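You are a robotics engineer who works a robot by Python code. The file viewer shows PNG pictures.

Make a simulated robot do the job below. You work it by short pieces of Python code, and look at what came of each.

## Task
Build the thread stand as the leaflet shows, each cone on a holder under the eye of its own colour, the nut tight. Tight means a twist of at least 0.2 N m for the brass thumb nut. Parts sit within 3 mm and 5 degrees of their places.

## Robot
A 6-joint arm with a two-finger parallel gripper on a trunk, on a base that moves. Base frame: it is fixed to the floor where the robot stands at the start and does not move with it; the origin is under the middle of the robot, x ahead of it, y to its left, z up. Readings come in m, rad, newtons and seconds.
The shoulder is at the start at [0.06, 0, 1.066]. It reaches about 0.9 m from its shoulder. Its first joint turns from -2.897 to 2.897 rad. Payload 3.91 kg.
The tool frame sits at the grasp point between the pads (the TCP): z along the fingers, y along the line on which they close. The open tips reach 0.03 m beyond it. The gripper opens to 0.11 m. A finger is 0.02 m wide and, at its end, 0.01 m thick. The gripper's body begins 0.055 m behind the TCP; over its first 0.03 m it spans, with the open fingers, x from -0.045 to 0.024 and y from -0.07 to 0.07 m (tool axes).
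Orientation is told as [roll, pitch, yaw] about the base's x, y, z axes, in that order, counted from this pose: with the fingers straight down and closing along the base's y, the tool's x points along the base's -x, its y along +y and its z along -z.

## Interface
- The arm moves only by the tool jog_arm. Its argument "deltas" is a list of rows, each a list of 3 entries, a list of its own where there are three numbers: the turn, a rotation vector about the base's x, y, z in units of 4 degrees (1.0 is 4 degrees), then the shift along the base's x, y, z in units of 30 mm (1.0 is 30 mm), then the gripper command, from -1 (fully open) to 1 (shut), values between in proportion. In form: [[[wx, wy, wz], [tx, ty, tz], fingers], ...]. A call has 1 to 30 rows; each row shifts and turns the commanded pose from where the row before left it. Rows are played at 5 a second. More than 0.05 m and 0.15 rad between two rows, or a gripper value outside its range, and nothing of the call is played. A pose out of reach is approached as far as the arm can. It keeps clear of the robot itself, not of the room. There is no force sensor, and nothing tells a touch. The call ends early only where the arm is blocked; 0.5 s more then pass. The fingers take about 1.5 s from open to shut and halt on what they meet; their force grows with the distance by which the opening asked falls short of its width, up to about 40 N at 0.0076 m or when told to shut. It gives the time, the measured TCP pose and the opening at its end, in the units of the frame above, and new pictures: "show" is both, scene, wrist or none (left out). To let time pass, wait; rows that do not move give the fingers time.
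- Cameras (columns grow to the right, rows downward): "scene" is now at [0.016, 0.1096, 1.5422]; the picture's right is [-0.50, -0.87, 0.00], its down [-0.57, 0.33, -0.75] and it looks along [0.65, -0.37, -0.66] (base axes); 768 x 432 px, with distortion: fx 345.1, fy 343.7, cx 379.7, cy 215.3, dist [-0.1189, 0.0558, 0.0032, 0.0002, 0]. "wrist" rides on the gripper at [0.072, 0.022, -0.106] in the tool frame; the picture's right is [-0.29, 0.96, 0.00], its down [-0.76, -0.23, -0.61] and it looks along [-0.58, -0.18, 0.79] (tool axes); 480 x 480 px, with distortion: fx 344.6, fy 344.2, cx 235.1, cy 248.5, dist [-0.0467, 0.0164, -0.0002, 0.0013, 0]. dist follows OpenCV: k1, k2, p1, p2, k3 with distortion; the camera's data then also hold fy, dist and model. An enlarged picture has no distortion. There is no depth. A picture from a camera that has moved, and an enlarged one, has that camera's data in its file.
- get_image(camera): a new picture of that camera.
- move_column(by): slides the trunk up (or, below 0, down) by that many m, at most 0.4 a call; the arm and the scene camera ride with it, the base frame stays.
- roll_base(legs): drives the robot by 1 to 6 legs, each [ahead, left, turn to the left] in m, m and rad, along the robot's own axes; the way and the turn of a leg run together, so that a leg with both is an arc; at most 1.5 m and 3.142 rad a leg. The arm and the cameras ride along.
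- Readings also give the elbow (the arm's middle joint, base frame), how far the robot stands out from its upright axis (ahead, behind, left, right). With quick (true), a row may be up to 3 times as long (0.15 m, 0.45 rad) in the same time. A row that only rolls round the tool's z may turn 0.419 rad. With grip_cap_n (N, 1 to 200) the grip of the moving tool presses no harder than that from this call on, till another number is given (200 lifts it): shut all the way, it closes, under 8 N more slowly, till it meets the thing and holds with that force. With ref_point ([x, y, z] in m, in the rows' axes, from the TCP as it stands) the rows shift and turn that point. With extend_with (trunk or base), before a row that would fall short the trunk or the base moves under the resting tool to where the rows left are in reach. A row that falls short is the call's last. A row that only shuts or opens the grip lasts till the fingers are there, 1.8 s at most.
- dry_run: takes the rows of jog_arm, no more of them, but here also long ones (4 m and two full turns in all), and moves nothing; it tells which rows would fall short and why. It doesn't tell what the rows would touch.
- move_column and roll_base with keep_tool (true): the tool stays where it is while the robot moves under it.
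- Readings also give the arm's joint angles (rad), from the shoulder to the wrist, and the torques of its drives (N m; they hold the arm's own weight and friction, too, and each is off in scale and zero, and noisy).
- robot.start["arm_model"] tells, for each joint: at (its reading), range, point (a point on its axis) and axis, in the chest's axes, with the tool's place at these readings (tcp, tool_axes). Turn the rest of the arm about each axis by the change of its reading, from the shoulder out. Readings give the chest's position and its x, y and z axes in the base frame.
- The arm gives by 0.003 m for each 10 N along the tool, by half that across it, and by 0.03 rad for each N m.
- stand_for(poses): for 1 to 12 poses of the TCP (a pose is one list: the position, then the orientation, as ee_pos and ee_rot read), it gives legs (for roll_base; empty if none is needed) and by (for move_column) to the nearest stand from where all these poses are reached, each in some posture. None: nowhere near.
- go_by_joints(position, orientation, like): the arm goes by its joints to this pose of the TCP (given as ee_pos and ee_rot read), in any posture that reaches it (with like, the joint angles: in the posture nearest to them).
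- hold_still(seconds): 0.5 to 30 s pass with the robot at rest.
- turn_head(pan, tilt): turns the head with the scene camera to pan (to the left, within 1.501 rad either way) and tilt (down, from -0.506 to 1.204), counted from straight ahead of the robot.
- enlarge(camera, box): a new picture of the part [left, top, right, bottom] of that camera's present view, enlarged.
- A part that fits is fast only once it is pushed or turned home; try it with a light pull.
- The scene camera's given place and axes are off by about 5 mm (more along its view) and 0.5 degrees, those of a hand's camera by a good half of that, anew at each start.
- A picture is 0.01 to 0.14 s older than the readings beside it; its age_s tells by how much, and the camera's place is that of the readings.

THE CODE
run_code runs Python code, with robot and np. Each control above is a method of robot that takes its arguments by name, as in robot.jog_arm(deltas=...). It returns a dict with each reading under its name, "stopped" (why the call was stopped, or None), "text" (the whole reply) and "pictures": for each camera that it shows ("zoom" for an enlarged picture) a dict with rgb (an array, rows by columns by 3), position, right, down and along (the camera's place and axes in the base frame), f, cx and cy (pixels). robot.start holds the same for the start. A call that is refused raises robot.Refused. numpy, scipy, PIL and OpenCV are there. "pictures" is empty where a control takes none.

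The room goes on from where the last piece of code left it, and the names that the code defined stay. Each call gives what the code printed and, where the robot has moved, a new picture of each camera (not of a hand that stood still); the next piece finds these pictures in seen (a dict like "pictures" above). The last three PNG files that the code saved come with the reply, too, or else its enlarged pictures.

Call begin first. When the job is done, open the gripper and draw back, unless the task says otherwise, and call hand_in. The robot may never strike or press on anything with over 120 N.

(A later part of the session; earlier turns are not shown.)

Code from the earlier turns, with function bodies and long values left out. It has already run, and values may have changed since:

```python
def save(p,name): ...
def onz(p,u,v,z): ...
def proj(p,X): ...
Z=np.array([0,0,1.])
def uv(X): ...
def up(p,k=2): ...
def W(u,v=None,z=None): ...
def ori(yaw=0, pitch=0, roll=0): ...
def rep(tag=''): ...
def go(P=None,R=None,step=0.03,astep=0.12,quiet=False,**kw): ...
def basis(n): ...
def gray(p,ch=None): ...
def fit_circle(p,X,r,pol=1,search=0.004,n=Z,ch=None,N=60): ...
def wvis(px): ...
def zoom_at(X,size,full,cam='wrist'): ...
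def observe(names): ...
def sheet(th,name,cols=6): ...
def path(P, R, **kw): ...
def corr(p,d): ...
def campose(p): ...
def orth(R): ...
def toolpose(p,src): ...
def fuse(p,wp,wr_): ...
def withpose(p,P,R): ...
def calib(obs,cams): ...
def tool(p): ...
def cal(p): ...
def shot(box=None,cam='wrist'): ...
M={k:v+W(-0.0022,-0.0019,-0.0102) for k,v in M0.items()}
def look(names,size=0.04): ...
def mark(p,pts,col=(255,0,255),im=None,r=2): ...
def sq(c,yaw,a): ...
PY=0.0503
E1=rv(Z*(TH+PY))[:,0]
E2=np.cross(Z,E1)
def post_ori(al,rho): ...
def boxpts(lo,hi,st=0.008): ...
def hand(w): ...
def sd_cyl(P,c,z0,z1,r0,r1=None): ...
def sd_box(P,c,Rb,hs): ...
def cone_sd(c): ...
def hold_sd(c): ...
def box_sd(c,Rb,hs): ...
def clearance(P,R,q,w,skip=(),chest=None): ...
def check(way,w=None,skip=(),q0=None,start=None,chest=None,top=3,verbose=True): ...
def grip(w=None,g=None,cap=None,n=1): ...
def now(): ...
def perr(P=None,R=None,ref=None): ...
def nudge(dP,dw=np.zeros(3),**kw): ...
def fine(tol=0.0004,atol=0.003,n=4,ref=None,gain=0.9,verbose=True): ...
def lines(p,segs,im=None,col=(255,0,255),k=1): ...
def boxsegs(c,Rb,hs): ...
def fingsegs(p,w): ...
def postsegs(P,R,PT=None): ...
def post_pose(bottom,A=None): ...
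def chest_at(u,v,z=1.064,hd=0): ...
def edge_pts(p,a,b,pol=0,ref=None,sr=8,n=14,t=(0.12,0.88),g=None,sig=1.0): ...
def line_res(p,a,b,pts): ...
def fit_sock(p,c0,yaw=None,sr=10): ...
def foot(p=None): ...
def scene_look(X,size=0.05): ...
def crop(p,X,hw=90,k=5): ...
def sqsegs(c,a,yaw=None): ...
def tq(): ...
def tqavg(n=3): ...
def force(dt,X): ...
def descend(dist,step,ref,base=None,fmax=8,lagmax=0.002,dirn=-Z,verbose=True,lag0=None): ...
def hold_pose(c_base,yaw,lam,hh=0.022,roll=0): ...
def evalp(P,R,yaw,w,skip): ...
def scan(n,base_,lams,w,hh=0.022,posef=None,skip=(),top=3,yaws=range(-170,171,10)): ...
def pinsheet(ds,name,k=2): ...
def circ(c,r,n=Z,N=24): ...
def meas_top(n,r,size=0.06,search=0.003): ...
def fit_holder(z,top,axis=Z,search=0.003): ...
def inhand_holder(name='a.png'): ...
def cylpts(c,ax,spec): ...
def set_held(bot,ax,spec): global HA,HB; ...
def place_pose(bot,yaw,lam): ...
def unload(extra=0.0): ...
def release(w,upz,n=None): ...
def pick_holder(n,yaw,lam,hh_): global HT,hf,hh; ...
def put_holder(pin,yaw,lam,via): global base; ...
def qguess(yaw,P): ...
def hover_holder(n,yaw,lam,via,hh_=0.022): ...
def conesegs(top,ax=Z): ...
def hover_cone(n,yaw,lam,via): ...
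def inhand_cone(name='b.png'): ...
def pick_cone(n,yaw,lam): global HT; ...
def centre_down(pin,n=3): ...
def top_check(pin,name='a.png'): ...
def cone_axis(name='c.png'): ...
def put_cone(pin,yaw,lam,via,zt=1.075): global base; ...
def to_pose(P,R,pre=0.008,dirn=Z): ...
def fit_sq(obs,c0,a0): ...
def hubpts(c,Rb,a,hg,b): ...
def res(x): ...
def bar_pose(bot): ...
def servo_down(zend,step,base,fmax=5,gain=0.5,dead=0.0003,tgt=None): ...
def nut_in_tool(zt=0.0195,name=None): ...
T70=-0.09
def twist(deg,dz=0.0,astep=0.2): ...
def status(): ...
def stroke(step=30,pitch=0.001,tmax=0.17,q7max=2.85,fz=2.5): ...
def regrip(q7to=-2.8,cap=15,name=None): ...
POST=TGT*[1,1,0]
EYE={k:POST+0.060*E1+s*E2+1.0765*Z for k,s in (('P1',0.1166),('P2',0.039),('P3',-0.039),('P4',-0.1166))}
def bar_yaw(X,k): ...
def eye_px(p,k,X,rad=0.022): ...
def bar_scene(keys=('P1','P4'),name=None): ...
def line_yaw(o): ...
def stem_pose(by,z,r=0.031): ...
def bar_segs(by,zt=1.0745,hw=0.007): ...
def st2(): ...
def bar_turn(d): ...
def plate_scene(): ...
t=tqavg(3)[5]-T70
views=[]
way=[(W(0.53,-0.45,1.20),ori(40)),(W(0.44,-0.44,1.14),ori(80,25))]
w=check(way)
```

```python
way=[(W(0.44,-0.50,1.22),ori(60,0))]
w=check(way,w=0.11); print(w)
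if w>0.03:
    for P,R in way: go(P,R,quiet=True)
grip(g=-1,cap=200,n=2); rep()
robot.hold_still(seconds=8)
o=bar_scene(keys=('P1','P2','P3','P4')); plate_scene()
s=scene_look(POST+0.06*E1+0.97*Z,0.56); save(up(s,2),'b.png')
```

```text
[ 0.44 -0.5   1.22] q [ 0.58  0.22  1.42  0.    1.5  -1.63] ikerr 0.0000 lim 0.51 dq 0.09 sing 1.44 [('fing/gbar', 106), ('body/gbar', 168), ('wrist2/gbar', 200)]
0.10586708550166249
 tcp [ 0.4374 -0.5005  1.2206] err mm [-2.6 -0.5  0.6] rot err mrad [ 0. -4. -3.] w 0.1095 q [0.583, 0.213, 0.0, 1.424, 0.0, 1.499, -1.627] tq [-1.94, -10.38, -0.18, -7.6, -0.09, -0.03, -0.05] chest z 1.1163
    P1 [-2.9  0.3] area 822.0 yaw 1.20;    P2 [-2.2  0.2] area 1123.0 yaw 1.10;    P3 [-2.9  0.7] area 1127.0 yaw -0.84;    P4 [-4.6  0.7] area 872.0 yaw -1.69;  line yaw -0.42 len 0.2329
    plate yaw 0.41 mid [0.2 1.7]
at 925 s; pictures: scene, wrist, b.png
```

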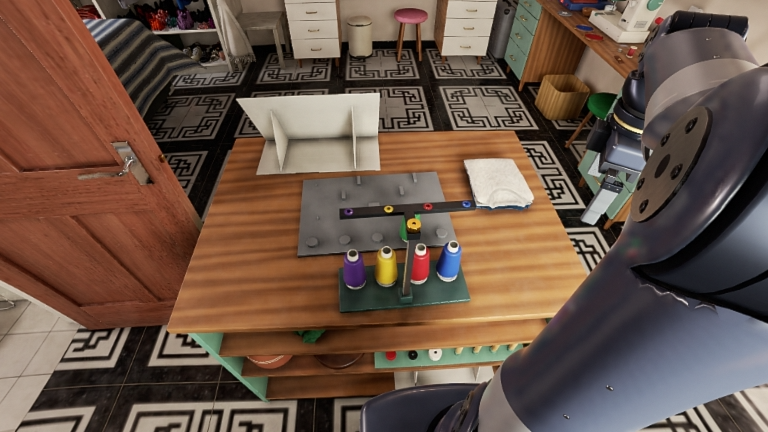

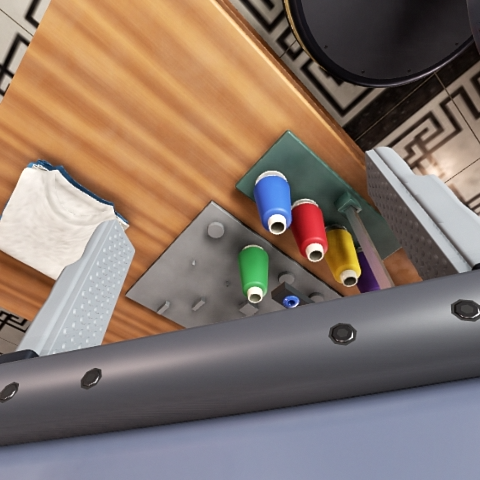

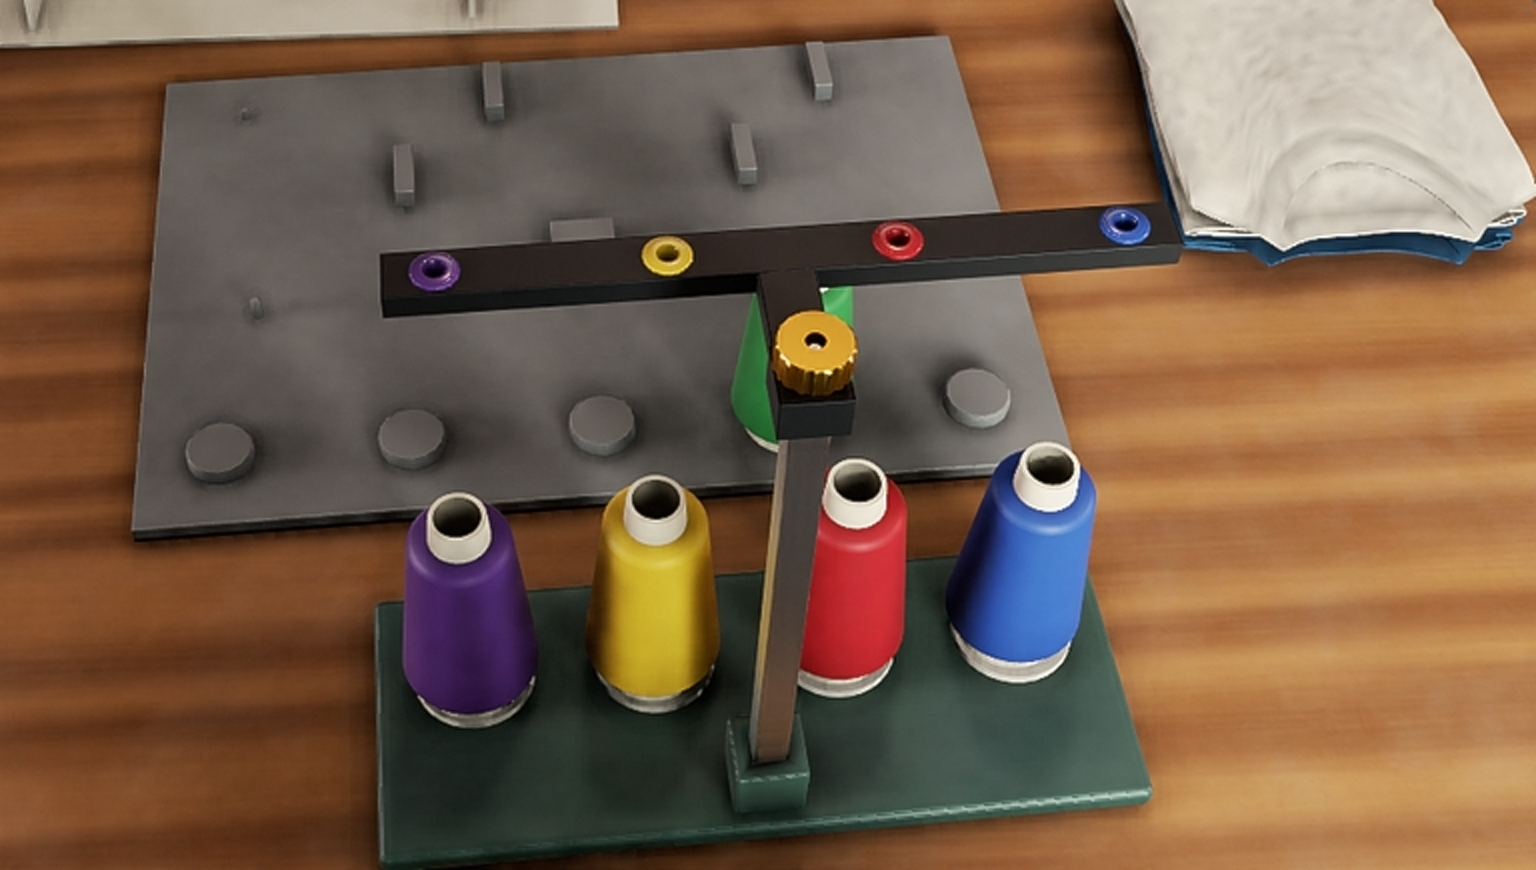

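Request:
hand_in()

```text
Handed in.
```

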